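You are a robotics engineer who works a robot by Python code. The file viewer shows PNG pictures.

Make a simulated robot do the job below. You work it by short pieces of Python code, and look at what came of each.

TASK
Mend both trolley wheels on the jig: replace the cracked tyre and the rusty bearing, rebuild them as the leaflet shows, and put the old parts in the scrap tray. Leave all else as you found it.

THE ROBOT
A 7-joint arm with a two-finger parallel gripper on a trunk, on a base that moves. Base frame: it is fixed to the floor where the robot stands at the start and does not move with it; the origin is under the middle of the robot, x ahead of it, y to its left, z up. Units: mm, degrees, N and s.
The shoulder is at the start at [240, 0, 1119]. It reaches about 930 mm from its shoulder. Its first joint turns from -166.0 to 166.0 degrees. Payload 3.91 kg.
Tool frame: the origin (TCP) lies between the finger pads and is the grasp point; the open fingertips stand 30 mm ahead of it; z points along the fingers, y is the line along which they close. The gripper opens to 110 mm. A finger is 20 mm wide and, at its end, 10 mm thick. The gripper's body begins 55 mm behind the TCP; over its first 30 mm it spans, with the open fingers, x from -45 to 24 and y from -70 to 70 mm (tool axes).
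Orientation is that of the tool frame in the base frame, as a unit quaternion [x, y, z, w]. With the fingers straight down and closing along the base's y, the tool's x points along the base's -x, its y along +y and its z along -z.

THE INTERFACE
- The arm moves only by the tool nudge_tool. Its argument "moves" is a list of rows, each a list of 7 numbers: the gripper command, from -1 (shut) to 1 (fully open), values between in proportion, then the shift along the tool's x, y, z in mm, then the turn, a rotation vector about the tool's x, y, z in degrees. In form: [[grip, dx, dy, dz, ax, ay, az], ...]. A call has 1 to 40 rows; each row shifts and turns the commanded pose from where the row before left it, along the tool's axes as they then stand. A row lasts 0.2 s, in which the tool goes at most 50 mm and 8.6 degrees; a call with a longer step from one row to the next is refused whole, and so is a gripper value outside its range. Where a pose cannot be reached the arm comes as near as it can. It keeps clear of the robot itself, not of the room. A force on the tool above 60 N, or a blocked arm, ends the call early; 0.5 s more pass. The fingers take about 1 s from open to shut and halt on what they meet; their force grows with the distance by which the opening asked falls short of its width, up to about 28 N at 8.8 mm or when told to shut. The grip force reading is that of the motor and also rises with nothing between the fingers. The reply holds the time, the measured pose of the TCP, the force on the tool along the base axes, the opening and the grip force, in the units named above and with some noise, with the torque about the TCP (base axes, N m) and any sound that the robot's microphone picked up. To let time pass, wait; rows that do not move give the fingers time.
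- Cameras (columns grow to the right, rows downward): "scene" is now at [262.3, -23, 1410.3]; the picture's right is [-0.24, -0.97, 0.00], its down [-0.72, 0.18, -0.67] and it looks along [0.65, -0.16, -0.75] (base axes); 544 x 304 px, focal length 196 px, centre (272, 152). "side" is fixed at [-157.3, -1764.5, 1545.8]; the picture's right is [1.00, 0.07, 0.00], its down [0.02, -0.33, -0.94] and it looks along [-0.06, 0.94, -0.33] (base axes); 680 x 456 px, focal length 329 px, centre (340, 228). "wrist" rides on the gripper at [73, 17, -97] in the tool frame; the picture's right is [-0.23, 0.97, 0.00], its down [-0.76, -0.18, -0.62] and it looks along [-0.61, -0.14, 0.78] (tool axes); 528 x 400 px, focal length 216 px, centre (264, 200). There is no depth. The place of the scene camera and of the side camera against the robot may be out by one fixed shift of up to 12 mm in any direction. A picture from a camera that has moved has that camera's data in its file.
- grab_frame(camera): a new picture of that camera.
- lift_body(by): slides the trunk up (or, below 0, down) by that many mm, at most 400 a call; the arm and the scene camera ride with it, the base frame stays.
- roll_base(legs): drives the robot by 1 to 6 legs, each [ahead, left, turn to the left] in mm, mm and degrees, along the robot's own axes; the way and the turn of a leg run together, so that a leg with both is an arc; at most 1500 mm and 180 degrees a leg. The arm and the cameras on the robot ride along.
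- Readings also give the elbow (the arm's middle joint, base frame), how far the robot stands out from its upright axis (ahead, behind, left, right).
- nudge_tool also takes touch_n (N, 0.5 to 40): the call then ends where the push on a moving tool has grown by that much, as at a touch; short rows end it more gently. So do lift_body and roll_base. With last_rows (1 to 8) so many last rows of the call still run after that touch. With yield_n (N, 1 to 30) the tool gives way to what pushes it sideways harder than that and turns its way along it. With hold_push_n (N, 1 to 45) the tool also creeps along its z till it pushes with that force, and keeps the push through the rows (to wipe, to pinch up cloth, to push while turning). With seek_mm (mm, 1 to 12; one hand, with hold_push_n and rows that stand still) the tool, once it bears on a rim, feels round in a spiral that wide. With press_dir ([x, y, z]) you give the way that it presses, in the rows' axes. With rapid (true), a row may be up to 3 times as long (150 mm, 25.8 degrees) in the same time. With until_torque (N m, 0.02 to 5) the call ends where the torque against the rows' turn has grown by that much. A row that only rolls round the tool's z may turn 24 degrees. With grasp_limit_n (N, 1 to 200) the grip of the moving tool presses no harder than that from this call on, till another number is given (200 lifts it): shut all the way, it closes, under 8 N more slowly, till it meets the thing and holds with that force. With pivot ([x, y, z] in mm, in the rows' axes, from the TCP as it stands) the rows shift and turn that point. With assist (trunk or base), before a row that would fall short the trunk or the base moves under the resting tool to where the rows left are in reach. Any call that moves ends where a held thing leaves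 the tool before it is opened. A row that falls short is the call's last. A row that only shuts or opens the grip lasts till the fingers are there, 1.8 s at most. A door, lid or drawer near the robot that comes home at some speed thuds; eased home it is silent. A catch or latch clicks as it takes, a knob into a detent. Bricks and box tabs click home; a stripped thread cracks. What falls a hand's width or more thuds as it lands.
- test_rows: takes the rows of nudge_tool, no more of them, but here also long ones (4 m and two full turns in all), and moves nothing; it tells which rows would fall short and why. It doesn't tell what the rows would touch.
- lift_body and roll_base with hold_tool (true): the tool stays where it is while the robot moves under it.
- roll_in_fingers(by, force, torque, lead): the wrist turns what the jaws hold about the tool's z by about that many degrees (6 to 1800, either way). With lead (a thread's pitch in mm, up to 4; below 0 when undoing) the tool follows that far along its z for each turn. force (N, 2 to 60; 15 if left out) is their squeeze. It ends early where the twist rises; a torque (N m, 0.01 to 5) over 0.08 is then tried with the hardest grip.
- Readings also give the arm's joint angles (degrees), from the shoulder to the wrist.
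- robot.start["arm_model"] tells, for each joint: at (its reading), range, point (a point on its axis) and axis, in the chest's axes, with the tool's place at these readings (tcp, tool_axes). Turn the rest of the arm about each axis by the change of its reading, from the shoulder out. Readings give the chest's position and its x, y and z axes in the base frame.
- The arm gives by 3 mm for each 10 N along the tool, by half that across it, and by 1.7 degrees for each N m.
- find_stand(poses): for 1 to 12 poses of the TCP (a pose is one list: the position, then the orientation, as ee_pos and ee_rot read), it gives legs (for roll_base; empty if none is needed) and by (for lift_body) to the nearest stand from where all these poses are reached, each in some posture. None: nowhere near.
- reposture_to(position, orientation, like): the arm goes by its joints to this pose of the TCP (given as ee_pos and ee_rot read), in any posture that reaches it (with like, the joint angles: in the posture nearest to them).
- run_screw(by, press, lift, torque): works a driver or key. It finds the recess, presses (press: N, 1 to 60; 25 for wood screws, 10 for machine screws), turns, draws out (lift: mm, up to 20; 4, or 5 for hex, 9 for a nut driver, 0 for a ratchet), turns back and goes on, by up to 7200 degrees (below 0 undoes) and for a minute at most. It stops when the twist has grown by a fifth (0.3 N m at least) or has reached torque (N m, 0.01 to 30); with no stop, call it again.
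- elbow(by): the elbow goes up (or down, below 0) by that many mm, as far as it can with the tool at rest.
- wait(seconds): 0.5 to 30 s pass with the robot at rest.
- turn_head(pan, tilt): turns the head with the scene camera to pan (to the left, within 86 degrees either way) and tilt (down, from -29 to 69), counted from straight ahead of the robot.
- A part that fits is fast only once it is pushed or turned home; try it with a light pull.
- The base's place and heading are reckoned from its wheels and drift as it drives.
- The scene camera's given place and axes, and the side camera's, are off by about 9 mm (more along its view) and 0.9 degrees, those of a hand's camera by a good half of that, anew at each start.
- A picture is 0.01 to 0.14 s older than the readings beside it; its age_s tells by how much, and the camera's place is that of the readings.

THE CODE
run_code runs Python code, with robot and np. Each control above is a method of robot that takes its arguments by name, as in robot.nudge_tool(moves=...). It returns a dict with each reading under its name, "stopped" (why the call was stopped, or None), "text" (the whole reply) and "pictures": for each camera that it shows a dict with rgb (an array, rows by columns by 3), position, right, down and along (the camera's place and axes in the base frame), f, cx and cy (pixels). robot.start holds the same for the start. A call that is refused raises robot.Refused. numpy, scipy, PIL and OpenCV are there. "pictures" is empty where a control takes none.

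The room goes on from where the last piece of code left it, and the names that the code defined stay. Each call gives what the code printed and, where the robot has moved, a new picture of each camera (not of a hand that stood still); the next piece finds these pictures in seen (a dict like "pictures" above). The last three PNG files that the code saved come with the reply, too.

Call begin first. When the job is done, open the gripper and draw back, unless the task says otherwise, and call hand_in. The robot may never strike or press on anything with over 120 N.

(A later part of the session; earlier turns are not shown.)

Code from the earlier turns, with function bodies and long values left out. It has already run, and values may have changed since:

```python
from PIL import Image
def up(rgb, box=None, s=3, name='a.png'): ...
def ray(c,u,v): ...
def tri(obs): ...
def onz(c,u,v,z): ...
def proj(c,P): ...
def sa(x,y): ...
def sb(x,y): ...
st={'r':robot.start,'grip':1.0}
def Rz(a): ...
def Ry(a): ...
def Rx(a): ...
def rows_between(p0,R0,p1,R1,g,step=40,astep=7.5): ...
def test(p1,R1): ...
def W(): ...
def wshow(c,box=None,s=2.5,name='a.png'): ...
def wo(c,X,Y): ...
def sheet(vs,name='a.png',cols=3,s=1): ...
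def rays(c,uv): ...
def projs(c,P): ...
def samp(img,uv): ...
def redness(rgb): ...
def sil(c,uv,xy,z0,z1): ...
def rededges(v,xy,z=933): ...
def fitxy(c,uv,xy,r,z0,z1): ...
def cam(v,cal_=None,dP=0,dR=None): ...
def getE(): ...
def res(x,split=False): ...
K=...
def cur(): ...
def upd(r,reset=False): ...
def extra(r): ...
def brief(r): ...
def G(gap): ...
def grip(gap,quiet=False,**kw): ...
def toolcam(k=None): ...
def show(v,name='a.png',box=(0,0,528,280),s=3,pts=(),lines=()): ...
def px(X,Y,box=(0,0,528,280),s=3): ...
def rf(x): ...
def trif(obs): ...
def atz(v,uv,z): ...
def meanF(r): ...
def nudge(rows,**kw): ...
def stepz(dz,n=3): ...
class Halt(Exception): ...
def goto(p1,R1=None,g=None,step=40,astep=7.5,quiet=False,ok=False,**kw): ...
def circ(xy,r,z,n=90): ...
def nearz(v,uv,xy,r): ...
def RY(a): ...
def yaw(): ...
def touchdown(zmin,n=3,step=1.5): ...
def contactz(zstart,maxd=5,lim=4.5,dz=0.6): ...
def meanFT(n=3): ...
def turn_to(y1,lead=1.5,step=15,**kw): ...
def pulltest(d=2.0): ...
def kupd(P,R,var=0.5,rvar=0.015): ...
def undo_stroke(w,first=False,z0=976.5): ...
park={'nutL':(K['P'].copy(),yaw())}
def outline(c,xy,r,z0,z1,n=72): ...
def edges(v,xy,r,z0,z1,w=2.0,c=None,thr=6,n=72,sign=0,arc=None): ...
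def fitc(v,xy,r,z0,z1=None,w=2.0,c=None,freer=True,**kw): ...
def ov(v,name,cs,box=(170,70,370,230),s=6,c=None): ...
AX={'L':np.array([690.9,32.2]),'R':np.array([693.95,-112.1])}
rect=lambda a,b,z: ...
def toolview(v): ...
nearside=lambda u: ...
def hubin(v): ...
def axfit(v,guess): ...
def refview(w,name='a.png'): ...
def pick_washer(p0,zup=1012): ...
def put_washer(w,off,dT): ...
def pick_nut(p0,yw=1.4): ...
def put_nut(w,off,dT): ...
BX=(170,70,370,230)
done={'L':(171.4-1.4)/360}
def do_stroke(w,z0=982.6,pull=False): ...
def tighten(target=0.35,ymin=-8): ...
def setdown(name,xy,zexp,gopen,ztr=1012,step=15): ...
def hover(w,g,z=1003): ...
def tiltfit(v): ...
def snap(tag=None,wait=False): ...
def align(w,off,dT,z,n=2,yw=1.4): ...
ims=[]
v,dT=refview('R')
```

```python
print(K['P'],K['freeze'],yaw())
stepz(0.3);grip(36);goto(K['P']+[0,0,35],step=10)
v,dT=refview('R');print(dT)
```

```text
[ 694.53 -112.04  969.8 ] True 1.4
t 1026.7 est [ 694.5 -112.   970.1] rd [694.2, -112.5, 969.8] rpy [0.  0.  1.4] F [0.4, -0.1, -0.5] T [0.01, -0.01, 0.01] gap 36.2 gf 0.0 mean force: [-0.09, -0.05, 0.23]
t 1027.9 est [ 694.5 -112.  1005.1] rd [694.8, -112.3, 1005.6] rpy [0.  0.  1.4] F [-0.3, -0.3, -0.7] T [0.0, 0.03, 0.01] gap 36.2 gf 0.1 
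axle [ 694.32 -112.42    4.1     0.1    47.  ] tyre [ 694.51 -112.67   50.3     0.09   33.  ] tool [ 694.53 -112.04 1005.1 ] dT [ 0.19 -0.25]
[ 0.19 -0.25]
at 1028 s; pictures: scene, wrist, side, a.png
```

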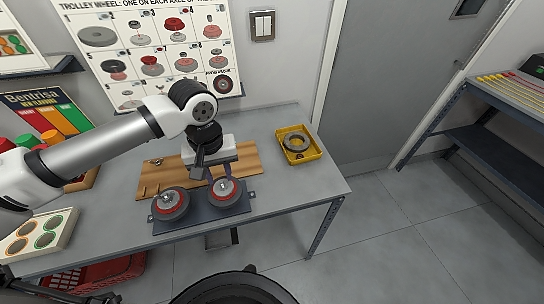

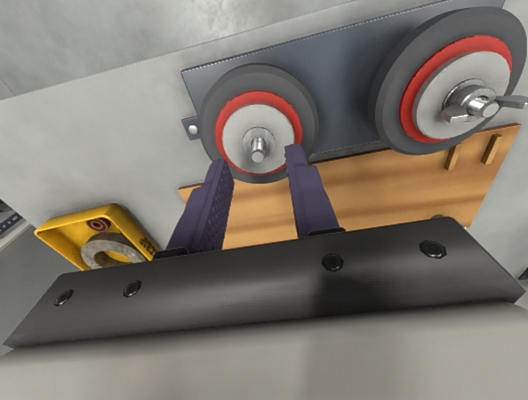

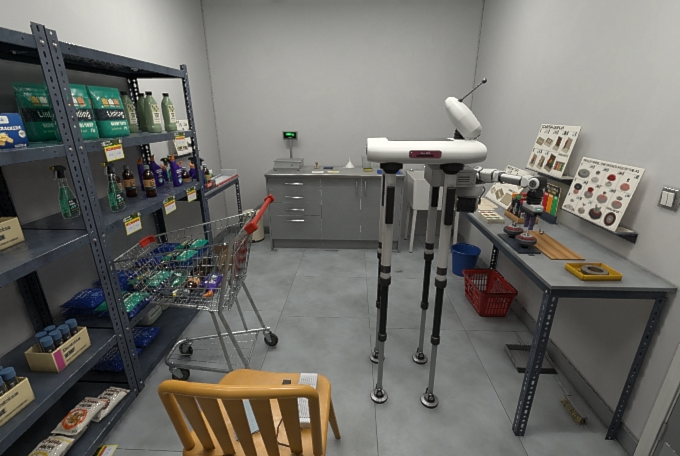

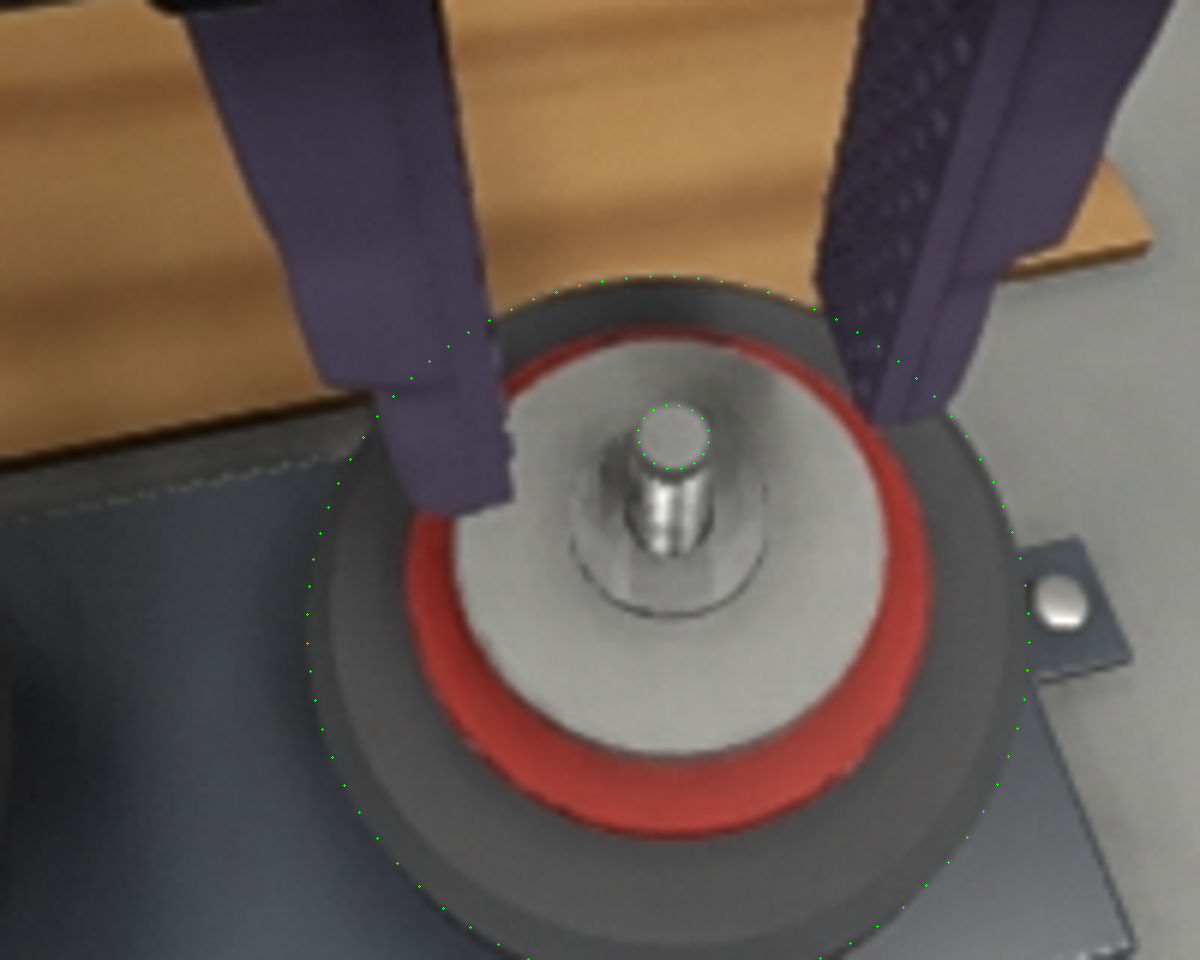

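```python
nh=pick_nut(park['nutR'][0]);print(nh)
```

```text
[888.66 109.43   5.37   0.11  36.  ]
t 1035.4 est [888.7 109.4 901.8] rd [888.2, 109.8, 901.3] rpy [0.1 0.2 1.6] F [0.5, -0.4, 0.2] T [0.02, 0.04, -0.04] gap 46.5 gf 27.5 mean force: [0.11, 0.02, 0.17]
[-0.02 -0.25 -0.51] 46.5
in hand [-0.01 -0.04  5.43  0.13 33.  ]
[-0.01 -0.04  5.43  0.13 33.  ]
at 1039 s; pictures: scene, wrist, side, c.png, b.png
```

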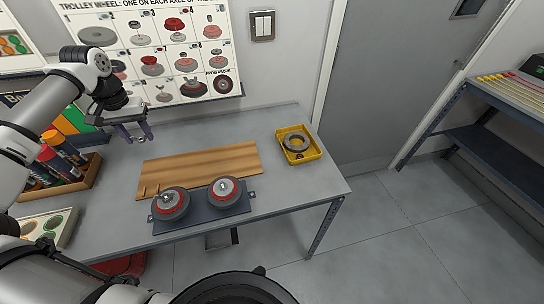

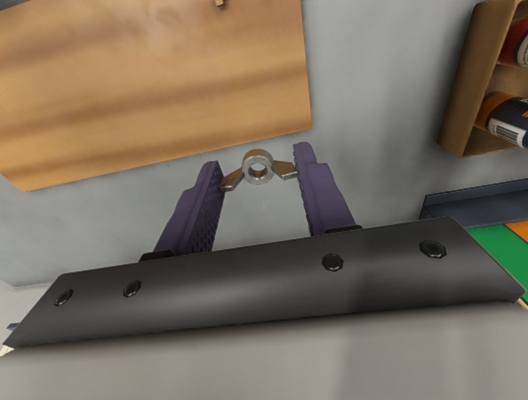

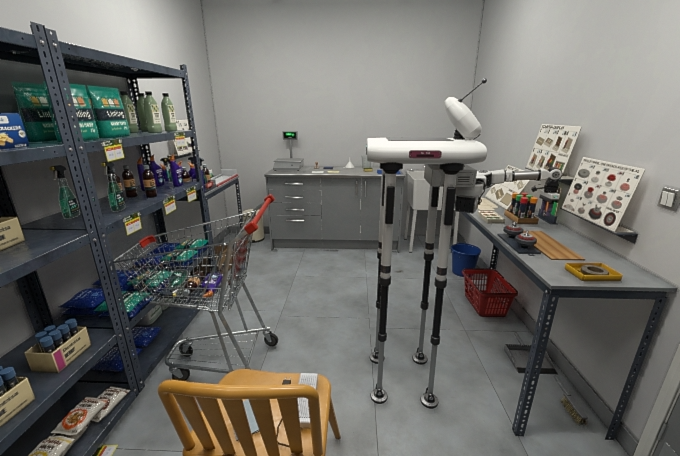

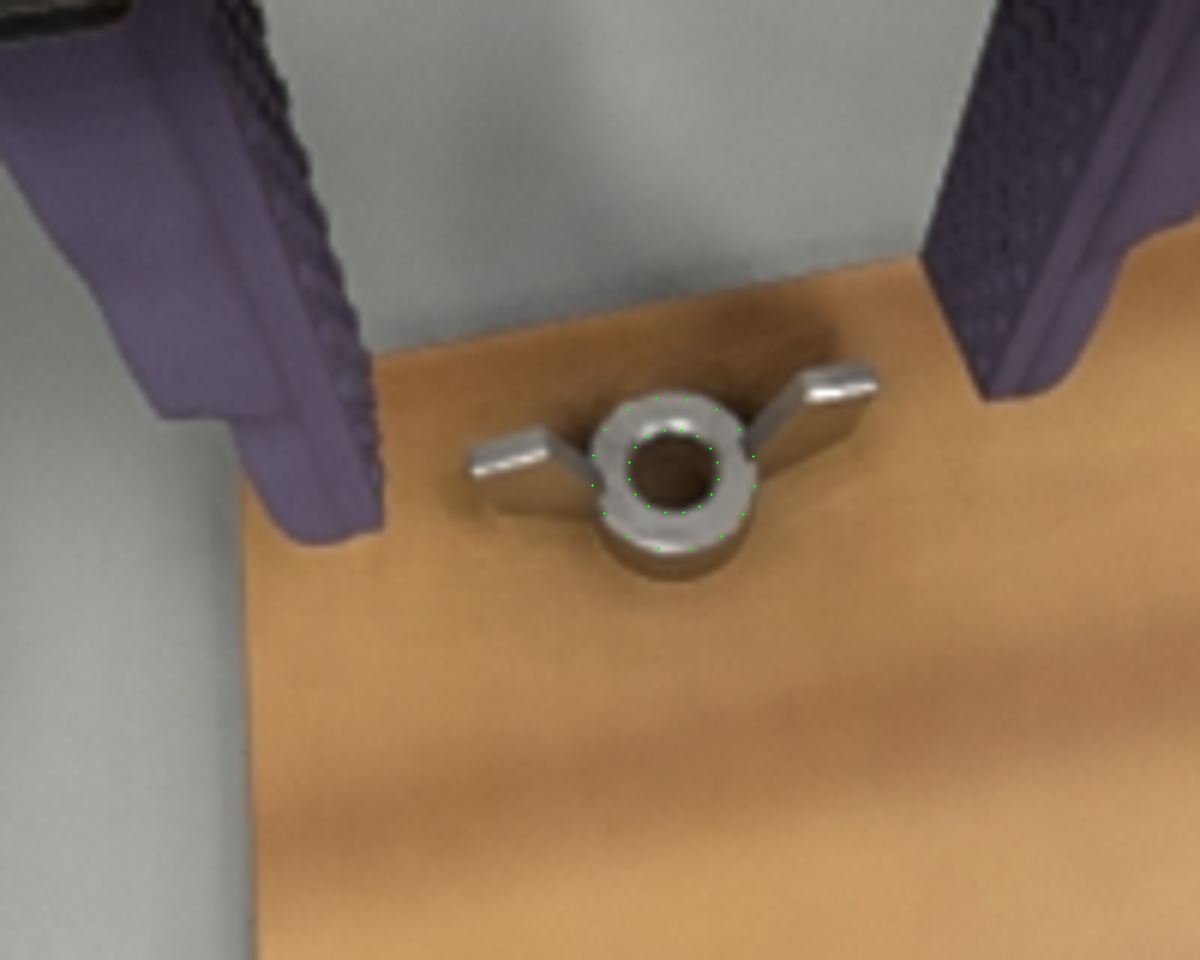

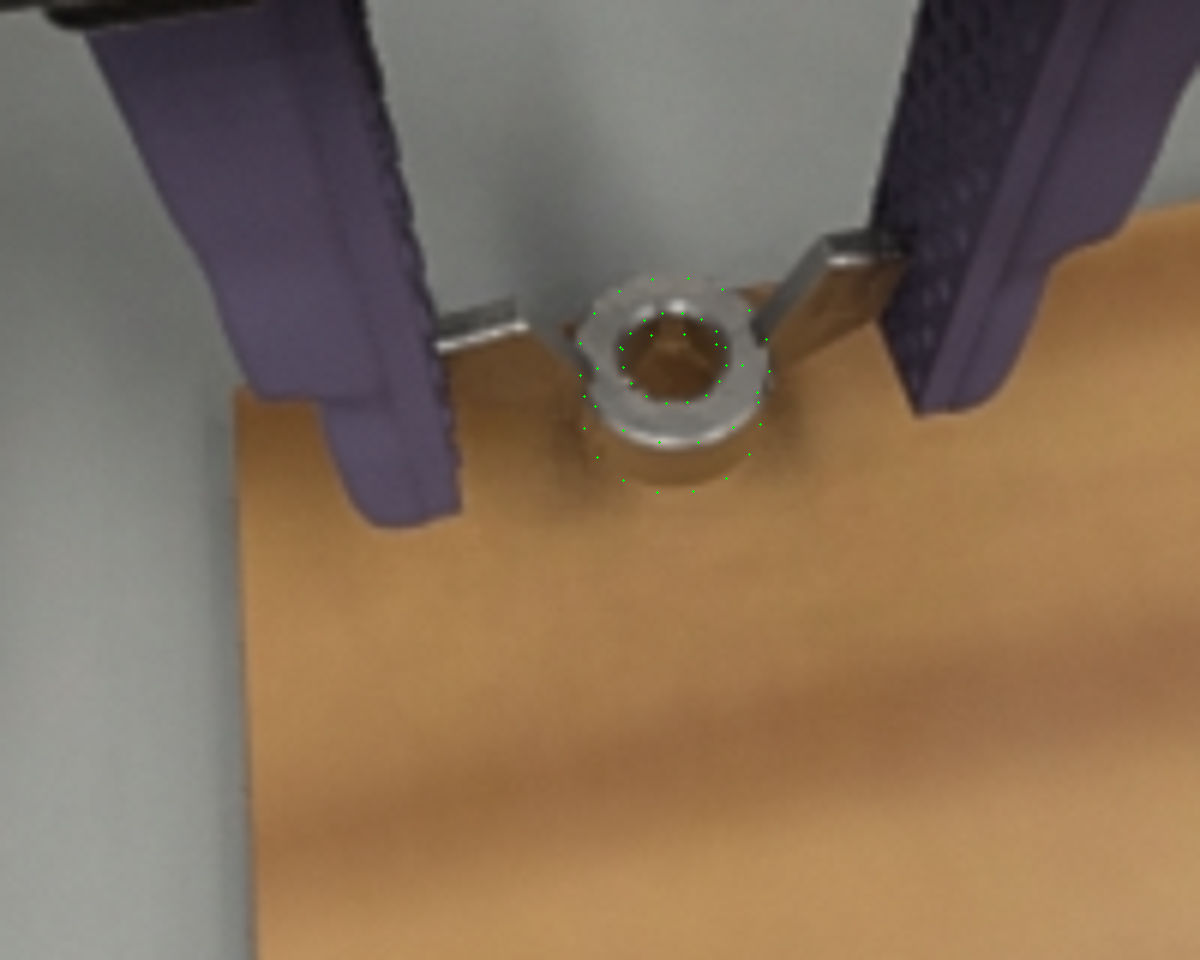

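```python
put_nut('R',nh[:2],np.array([0.0,-0.17]))
```

```text
tyre [ 694.51 -113.03   50.3     0.08   34.  ] shift [-0.04 -0.47] r free 50.28
 tyre [ 694.67 -112.47   50.3     0.09   33.  ] shift [0.16 0.56] r free 50.5
[ 694.7 -112.3  998. ] [0.3, -0.5, 0.4] 46.5 None
[ 694.7 -112.3  993. ] [0.5, -1.1, 0.3] 46.5 None
[ 694.7 -112.3  988. ] [-0.3, 0.3, -0.6] 46.5 None
t 1053.3 est [ 694.7 -112.3  983. ] rd [694.5, -112.3, 983.0] rpy [0.  0.  1.4] F [0.1, 0.1, 0.2] T [0.01, 0.04, 0.0] gap 46.5 gf 28.1 stopped in row 8: the force on the tool changed by as much as was asked; the commanded pose now lies on the row's line, as far along as the tool got
[ 694.7 -112.3  983. ] (array([ 0.19, -0.63, -0.05]), array([ 0.04, -0.02,  0.04]))
at 1054 s; pictures: scene, wrist, side, b.png, a.png
```

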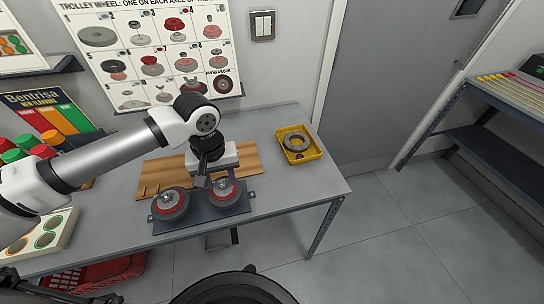

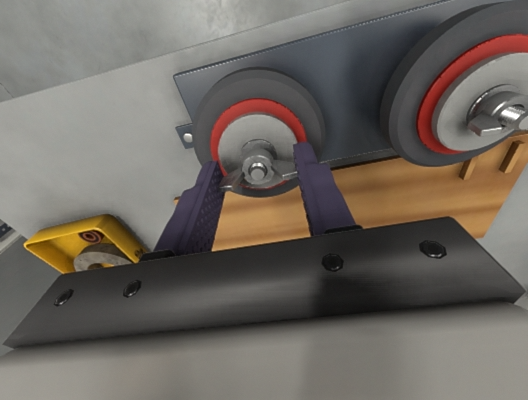

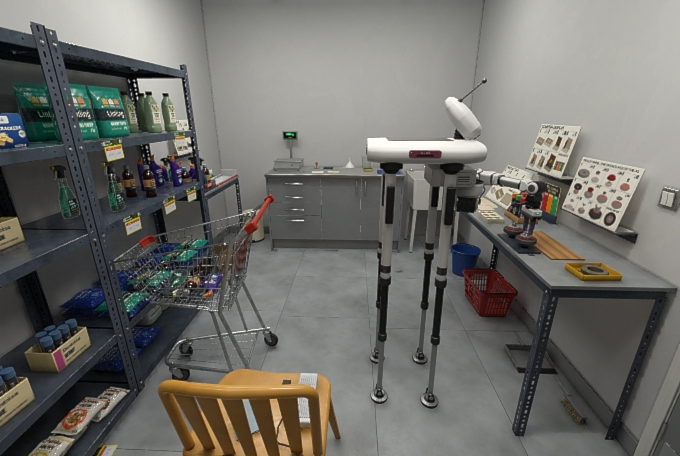

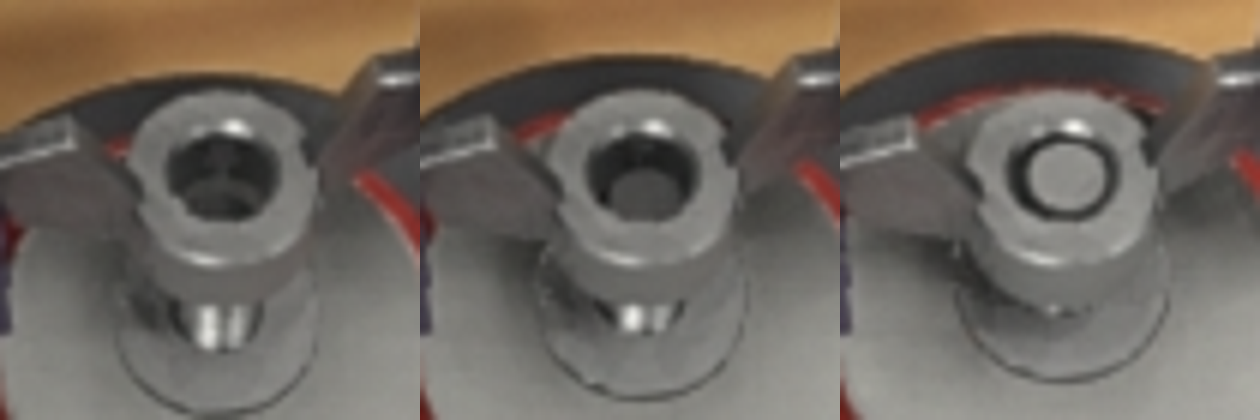

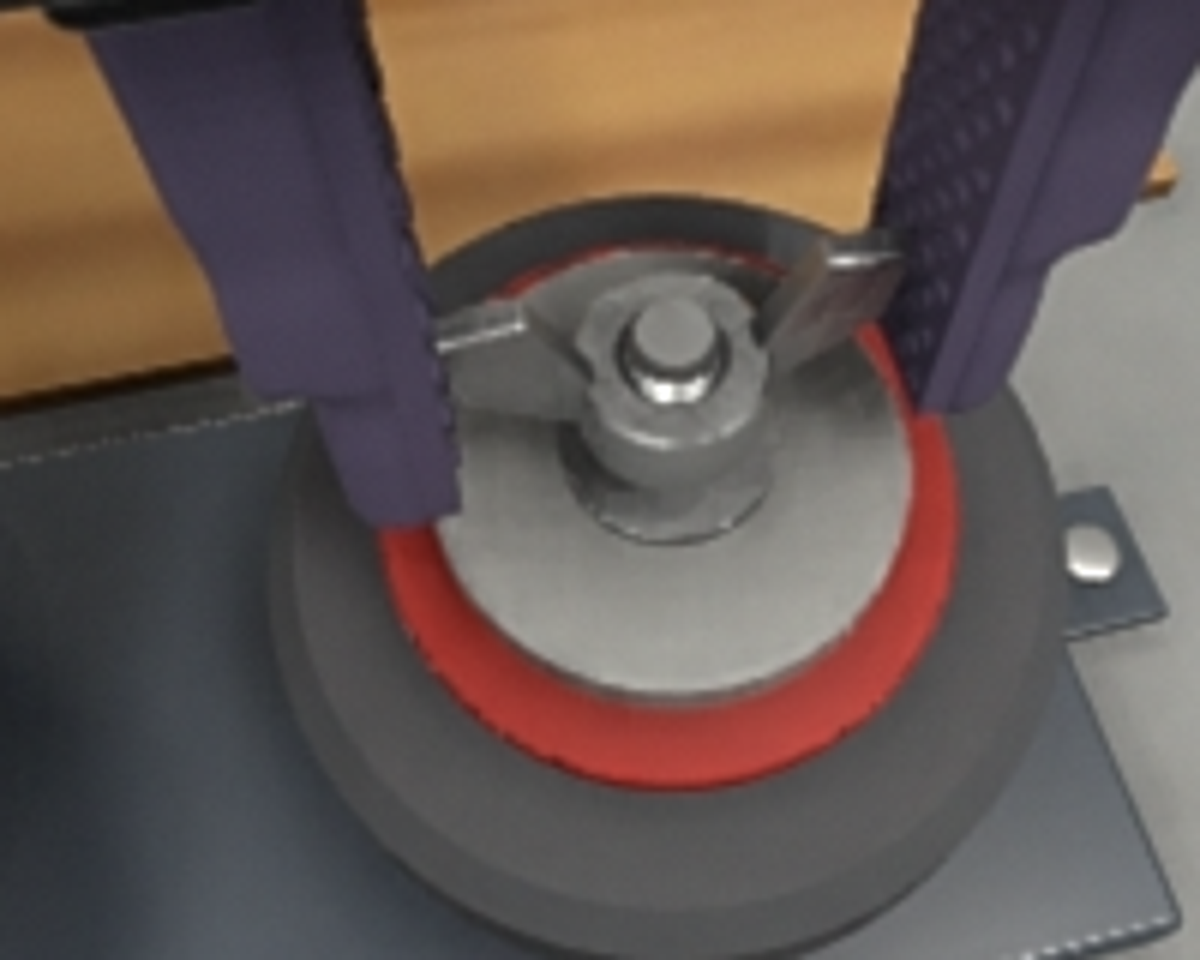

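```python
for i in range(5):
    F=stepz(-0.4);print(K['P'].round(1),F,st['r']['finger_gap'])
    if F[2]>2.0:break
```

```text
[ 694.7 -112.3  982.6] [-0.07  0.06 -0.01] 46.5
[ 694.7 -112.3  982.2] [0.   0.2  2.77] 46.5
at 1056 s; pictures: scene, wrist, side
```

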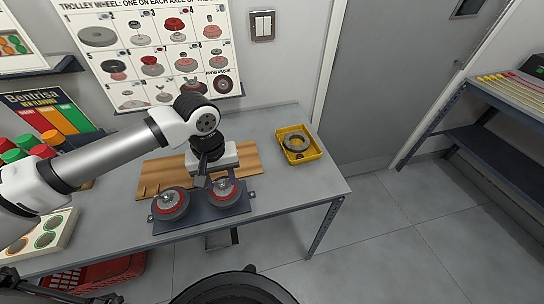

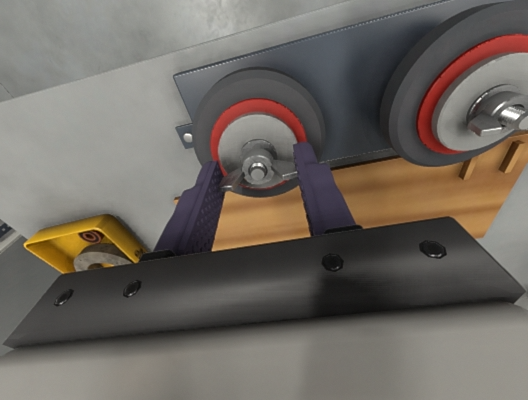

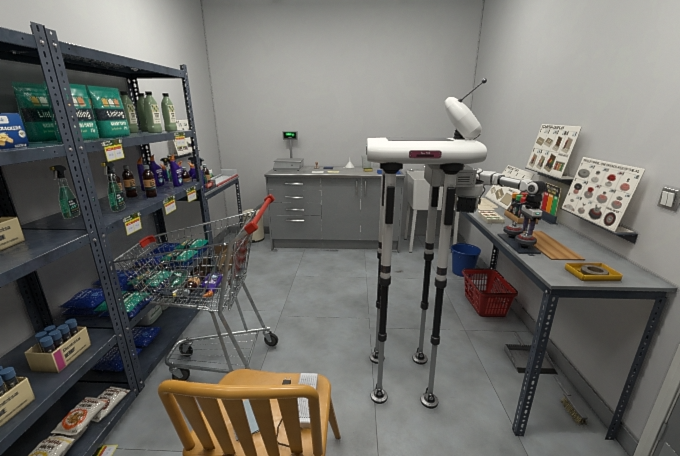

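```python
stepz(0.4)
AX['R']=np.array([694.5,-112.2]);done['R']=0
grip(64,quiet=True);K['freeze']=False;turn_to(181.4,lead=0,step=22)
goto([*AX['R'],982.6],RY(181.4),quiet=True)
grip(0,quiet=True);K['freeze']=True;gp=st['r']['finger_gap'];print(gp,meanFT())
assert 45<gp<48
print(stepz(-0.8))
r=turn_to(1.4,lead=1.5,step=10,until_torque=0.15);done['R']+=(181.4-yaw())/360
print(done,K['P'],yaw(),r['finger_gap'],r['contact_force'],r['ft_torque'],extra(r))
if not r['stopped']:
    print(stepz(0.8));print(pulltest())
v=snap();_=show(v,'a.png',(170,70,370,230),6)
```

```text
46.5 (array([ 0.21, -0.22,  0.01]), array([-0.01,  0.  , -0.01]))
[-0.06  0.18  2.99]
{'L': np.float64(3.9301339778824347), 'R': np.float64(0.4999999999616945)} [ 694.5000111  -112.12220743  981.04992006] 1.4000000137899824 46.5 [2.0, -1.1, 0.1] [0.01, 0.05, 0.04] 
[ 2.77 -1.69  0.1 ]
(array([ 2.7, -1.2,  0.2]), np.float64(-2.3))
at 1070 s; pictures: scene, wrist, side, a.png
```

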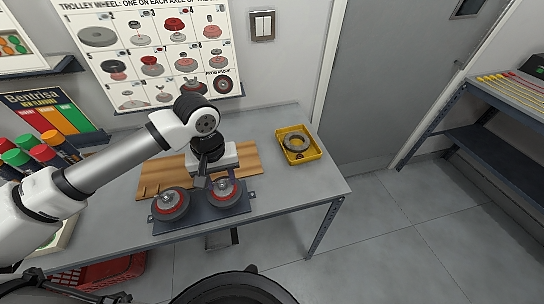

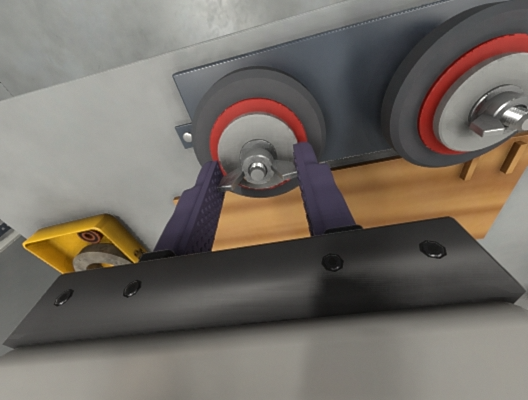

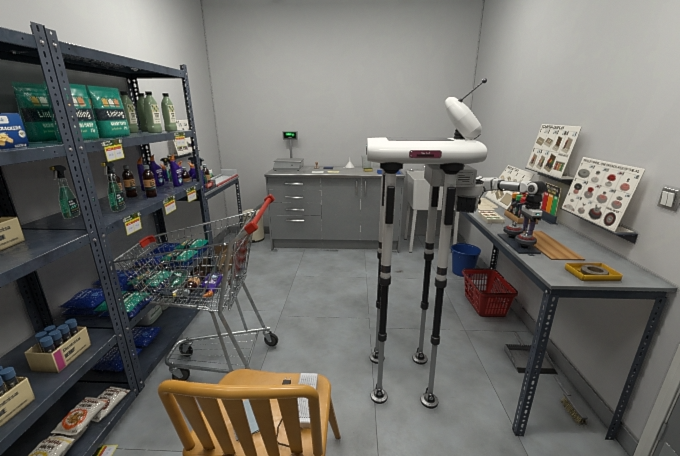

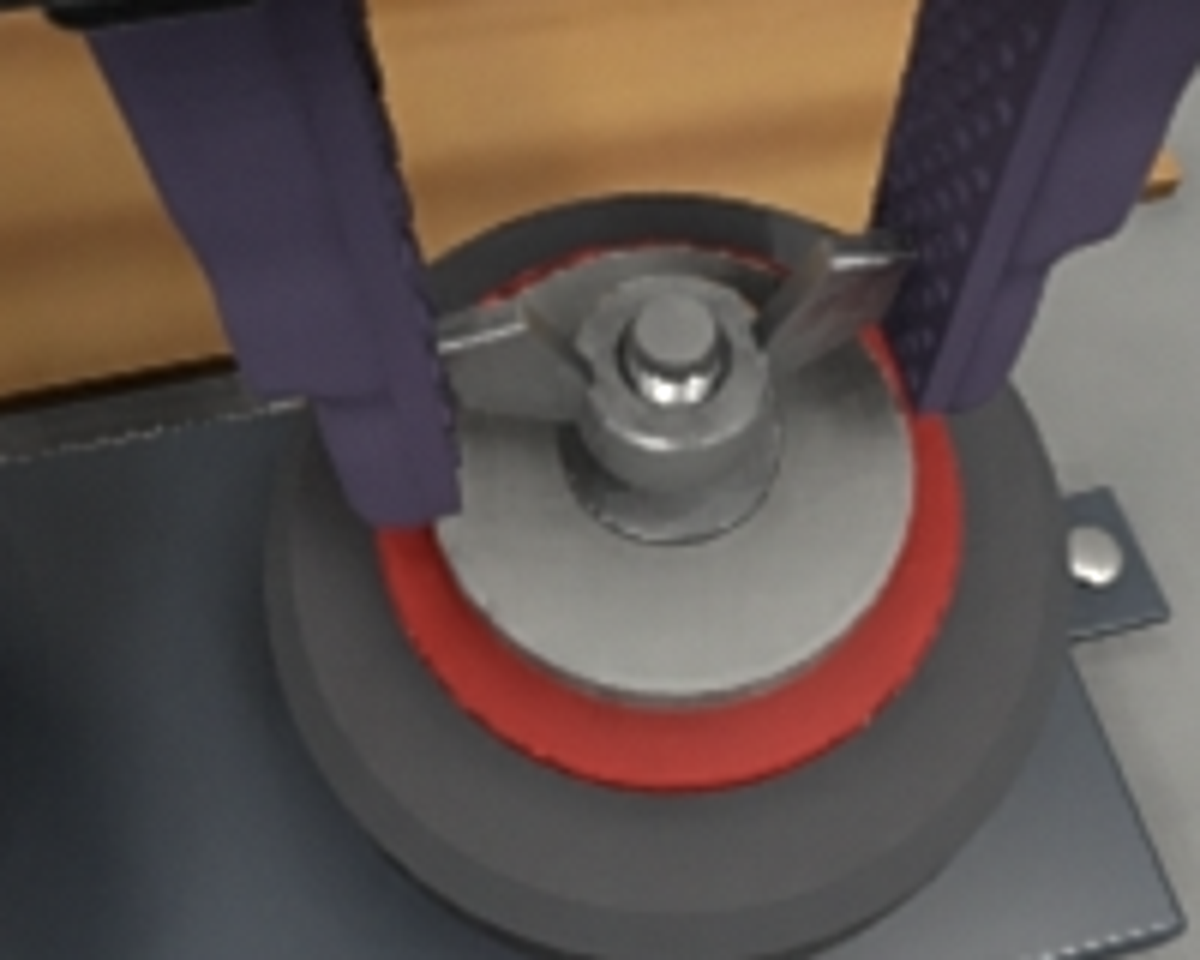

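```python
for i in range(8):
    r=do_stroke('R',pull=(i==1))
    if r['stopped']:break
v=snap();_=show(v,'a.png',(170,70,370,230),6)
```

```text
1.0 z [ 694.6 -112.2  981.3] yaw 1.4 gap 46.4 46.4 F [3.3, -2.6, 0.0] T [-0.01, -0.01, 0.05]  
1.5 z [ 694.1 -112.   980.4] yaw 1.4 gap 46.5 46.5 F [-1.0, 3.4, 0.8] T [-0.03, 0.02, 0.0]  (array([0.6, 3.5, 0.3]), np.float64(-5.5))
2.0 z [ 695.3 -112.7  979.5] yaw 1.4 gap 46.3 46.3 F [-3.6, 0.8, -0.3] T [0.01, -0.01, 0.04]  
2.5 z [ 694.  -112.6  978.4] yaw 1.4 gap 46.6 46.6 F [-3.0, -0.5, -0.6] T [0.01, 0.05, 0.02]  
3.0 z [ 694.4 -112.1  978.2] yaw 1.4 gap 46.7 46.7 F [-3.6, 1.1, -0.6] T [-0.03, 0.0, -0.01]  
3.5 z [ 694.8 -112.9  978.3] yaw 1.4 gap 46.4 46.4 F [-3.3, -0.1, 0.0] T [0.05, 0.09, 0.03]  
3.96 z [ 694.8 -113.1  977.5] yaw 15.1 gap 46.6 46.6 F [-0.2, -0.7, -0.4] T [0.03, 0.01, -0.17] stopped in row 18: the torque grew by the amount asked; the commanded pose is now the measured one
at 1136 s; pictures: scene, wrist, side, a.png
```

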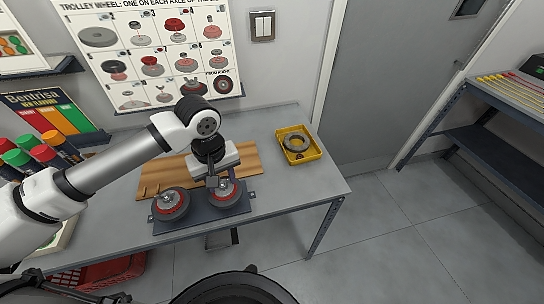

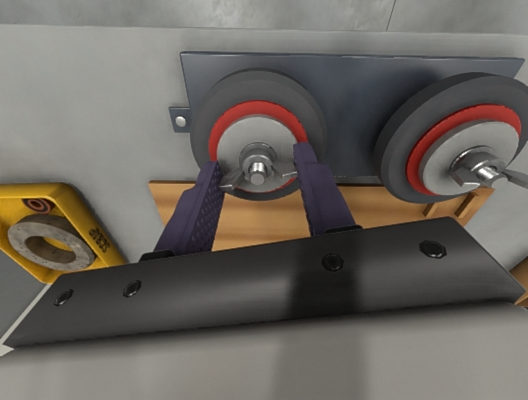

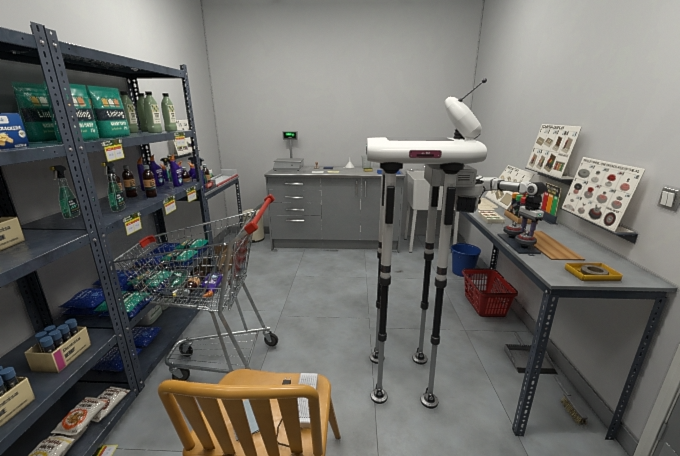

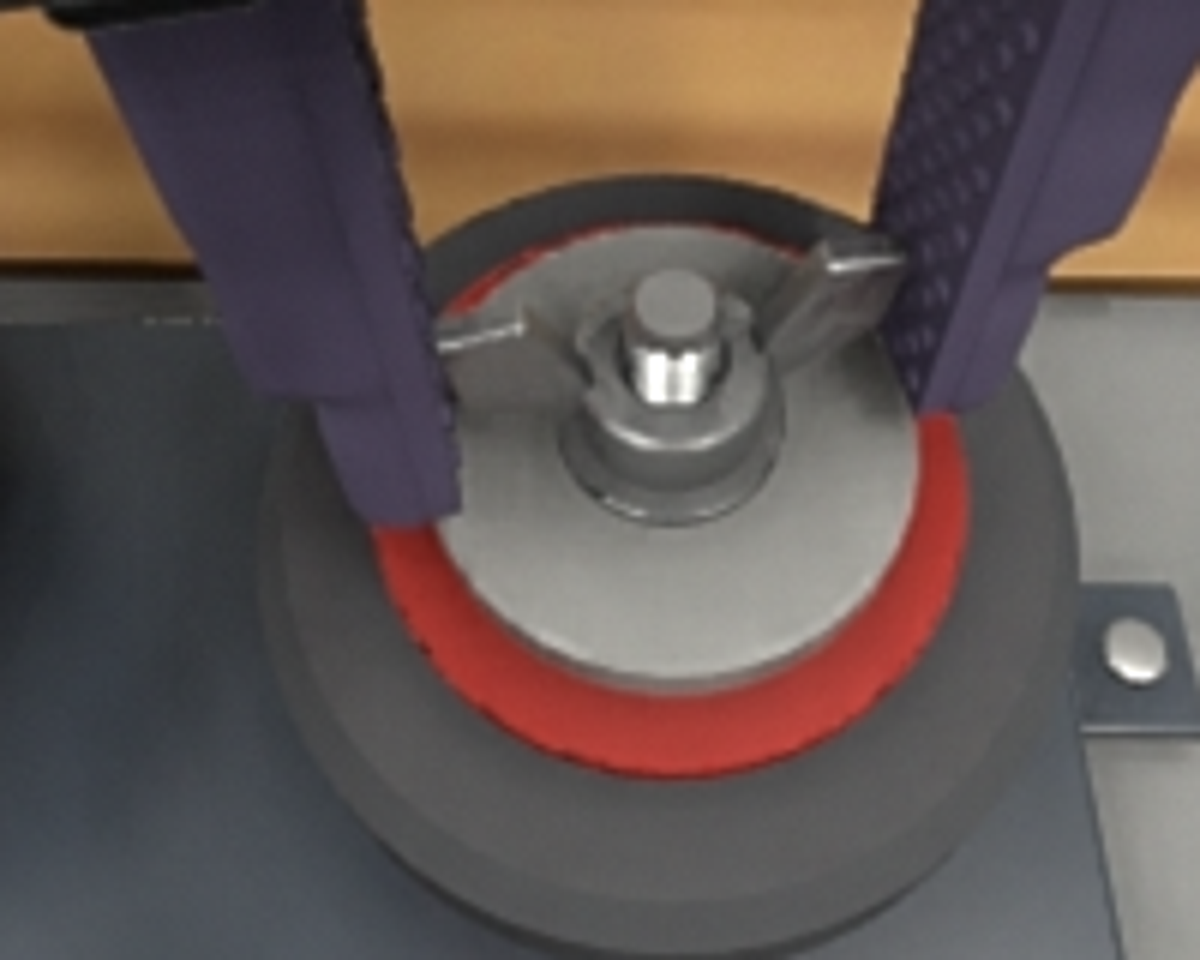

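```python
tighten()
print(yaw(),meanFT())
v=snap();_=show(v,'a.png',(170,70,370,230),6)
```

```text
(tracker reset, off by [0. 0. 0.] [-0.   0.   1.3] )
14.4 [-0.6, -0.4, -0.8] [-0.01, -0.02, 0.23] 46.6 
12.4 [-1.5, -1.3, 0.6] [0.0, 0.01, 0.23] 46.6 
10.4 [-0.7, 0.0, 0.7] [-0.03, -0.02, 0.28] 46.6 
8.4 [-0.9, -0.3, -0.6] [-0.01, 0.01, 0.27] 46.6 
6.4 [-0.2, 0.0, -0.2] [0.01, -0.01, 0.3] 46.6 
4.4 [-0.6, -0.1, 0.0] [-0.02, -0.01, 0.29] 46.6 
2.4 [-0.2, -0.1, -0.3] [0.01, -0.01, 0.3] 46.6 
0.4 [-0.4, 0.5, 0.0] [-0.03, 0.01, 0.39] 46.6 
-1.6 [0.2, -1.2, -0.8] [0.02, 0.01, 0.37] 46.6 
-1.6359723569185851 (array([ 0.34, -0.26, -0.03]), array([0.03, 0.  , 0.36]))
at 1141 s; pictures: scene, wrist, side, a.png
```

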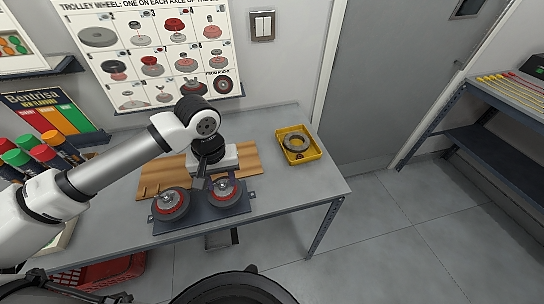

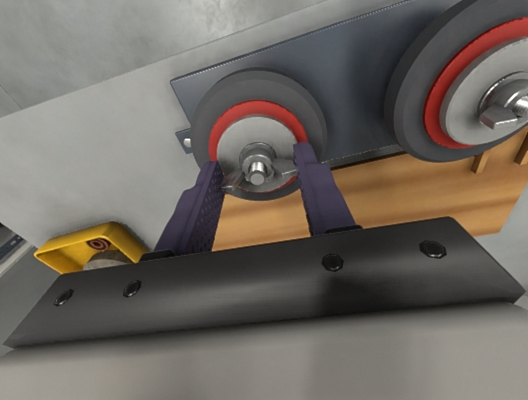

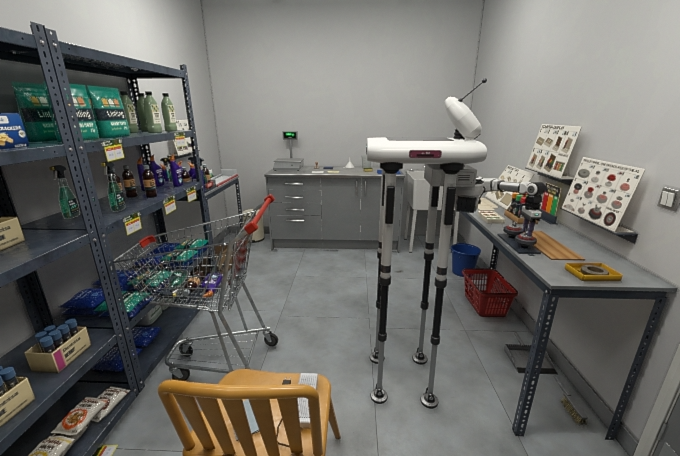

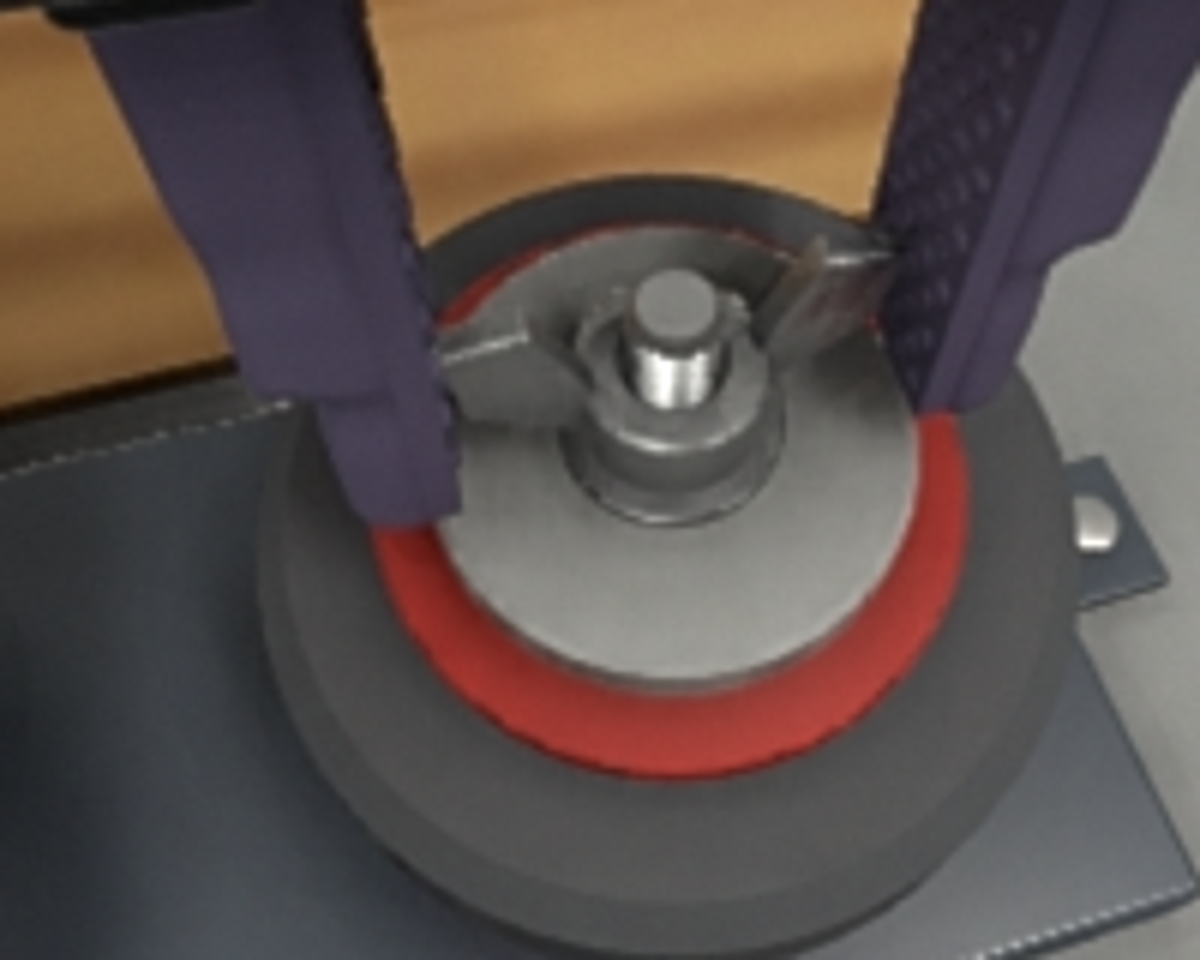

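```python
grip(64)
K['freeze']=False;K['vr']=0.5;K['vp']=0.5;K['last']=None
goto([*K['P'][:2],1020],step=12)
goto([*AX['R'],1020],RY(1.4),g=1.0,quiet=True)
v=snap(wait=True);A=show(v,None,(170,50,370,210),4)
goto([*AX['L'],1020],RY(1.4),g=1.0,step=25)
v=snap(wait=True);B=show(v,None,(170,50,370,210),4)
Image.fromarray(np.hstack([B,A])).save('a.png')
```

```text
t 1141.8 est [ 694.8 -113.1  977.5] rd [694.9, -113.1, 977.4] rpy [-0.2 -0.1 -1.6] F [0.1, -0.3, -0.5] T [0.01, 0.03, -0.03] gap 63.2 gf 0.0 mean force: [-0.07, -0.14, 0.2]
t 1143.1 est [ 694.4 -112.8 1019.8] rd [694.0, -112.5, 1019.7] rpy [-0.2 -0.1 -2.4] F [-0.4, -0.3, -0.7] T [-0.03, -0.03, 0.02] gap 63.2 gf 0.2 
t 1146.2 est [ 690.8   31.3 1020.2] rd [690.7, 31.5, 1020.5] rpy [ 0.  -0.1  1.4] F [0.2, -1.0, 0.5] T [0.01, 0.0, 0.03] gap 109.8 gf 0.1
at 1147 s; pictures: scene, wrist, side, a.png
```

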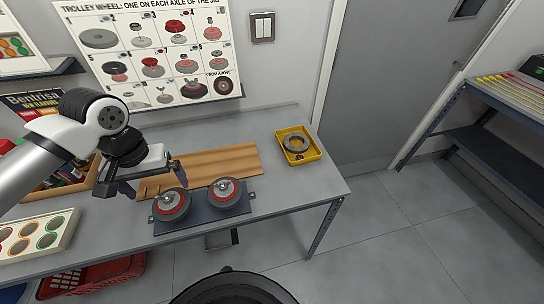

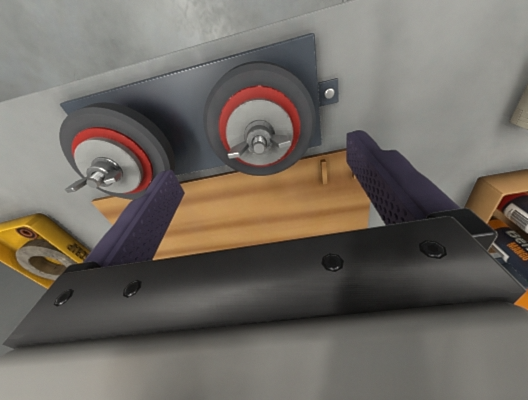

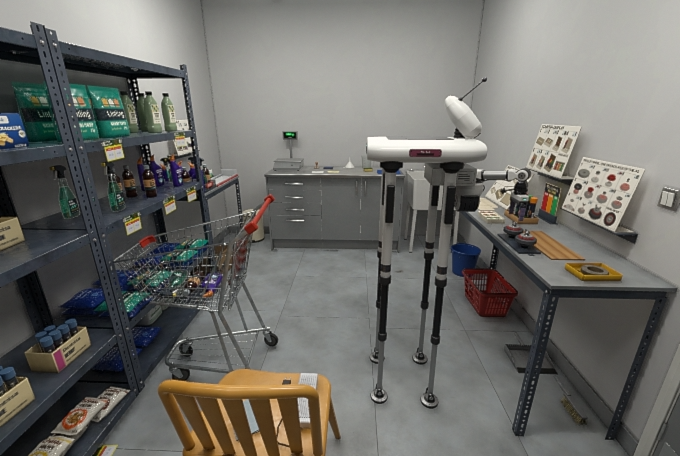

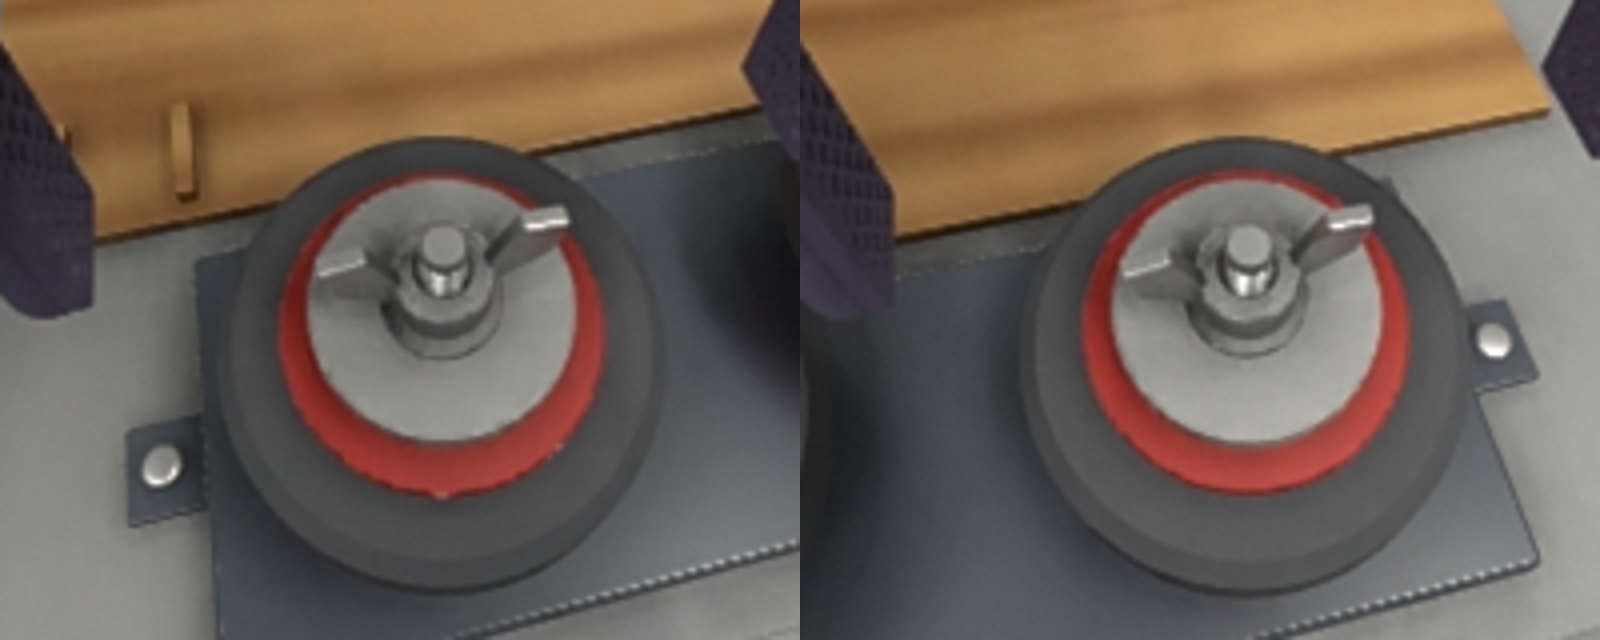

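```python
goto([691,31,1100],RY(1.4),g=1.0,step=25,quiet=True)
goto([680,-120,1130],RY(1.4),g=1.0,step=30,quiet=True)
v=snap(wait=True);_=show(v,'a.png',(0,0,528,300),3)
goto([620,60,1130],RY(1.4),g=1.0,step=30)
s=robot.grab_frame(camera='scene')['pictures']['scene']['rgb']
s0=robot.start['pictures']['scene']['rgb']
Image.fromarray(np.vstack([s0,s])).resize((544*2,304*4),Image.BICUBIC).save('b.png')
d=robot.grab_frame(camera='side')['pictures']['side']['rgb'];d0=robot.start['pictures']['side']['rgb']
Image.fromarray(np.hstack([d0[100:456,400:680],d[100:456,400:680]])).resize((560*3,356*3),Image.BICUBIC).save('c.png')
```

```text
t 1151.8 est [ 620.1   60.3 1129.8] rd [620.2, 60.5, 1129.7] rpy [-0.1 -0.1  1.4] F [0.3, -0.6, 1.0] T [-0.04, -0.02, 0.0] gap 109.8 gf 0.0
at 1152 s; pictures: scene, wrist, side, a.png, b.png, c.png
```

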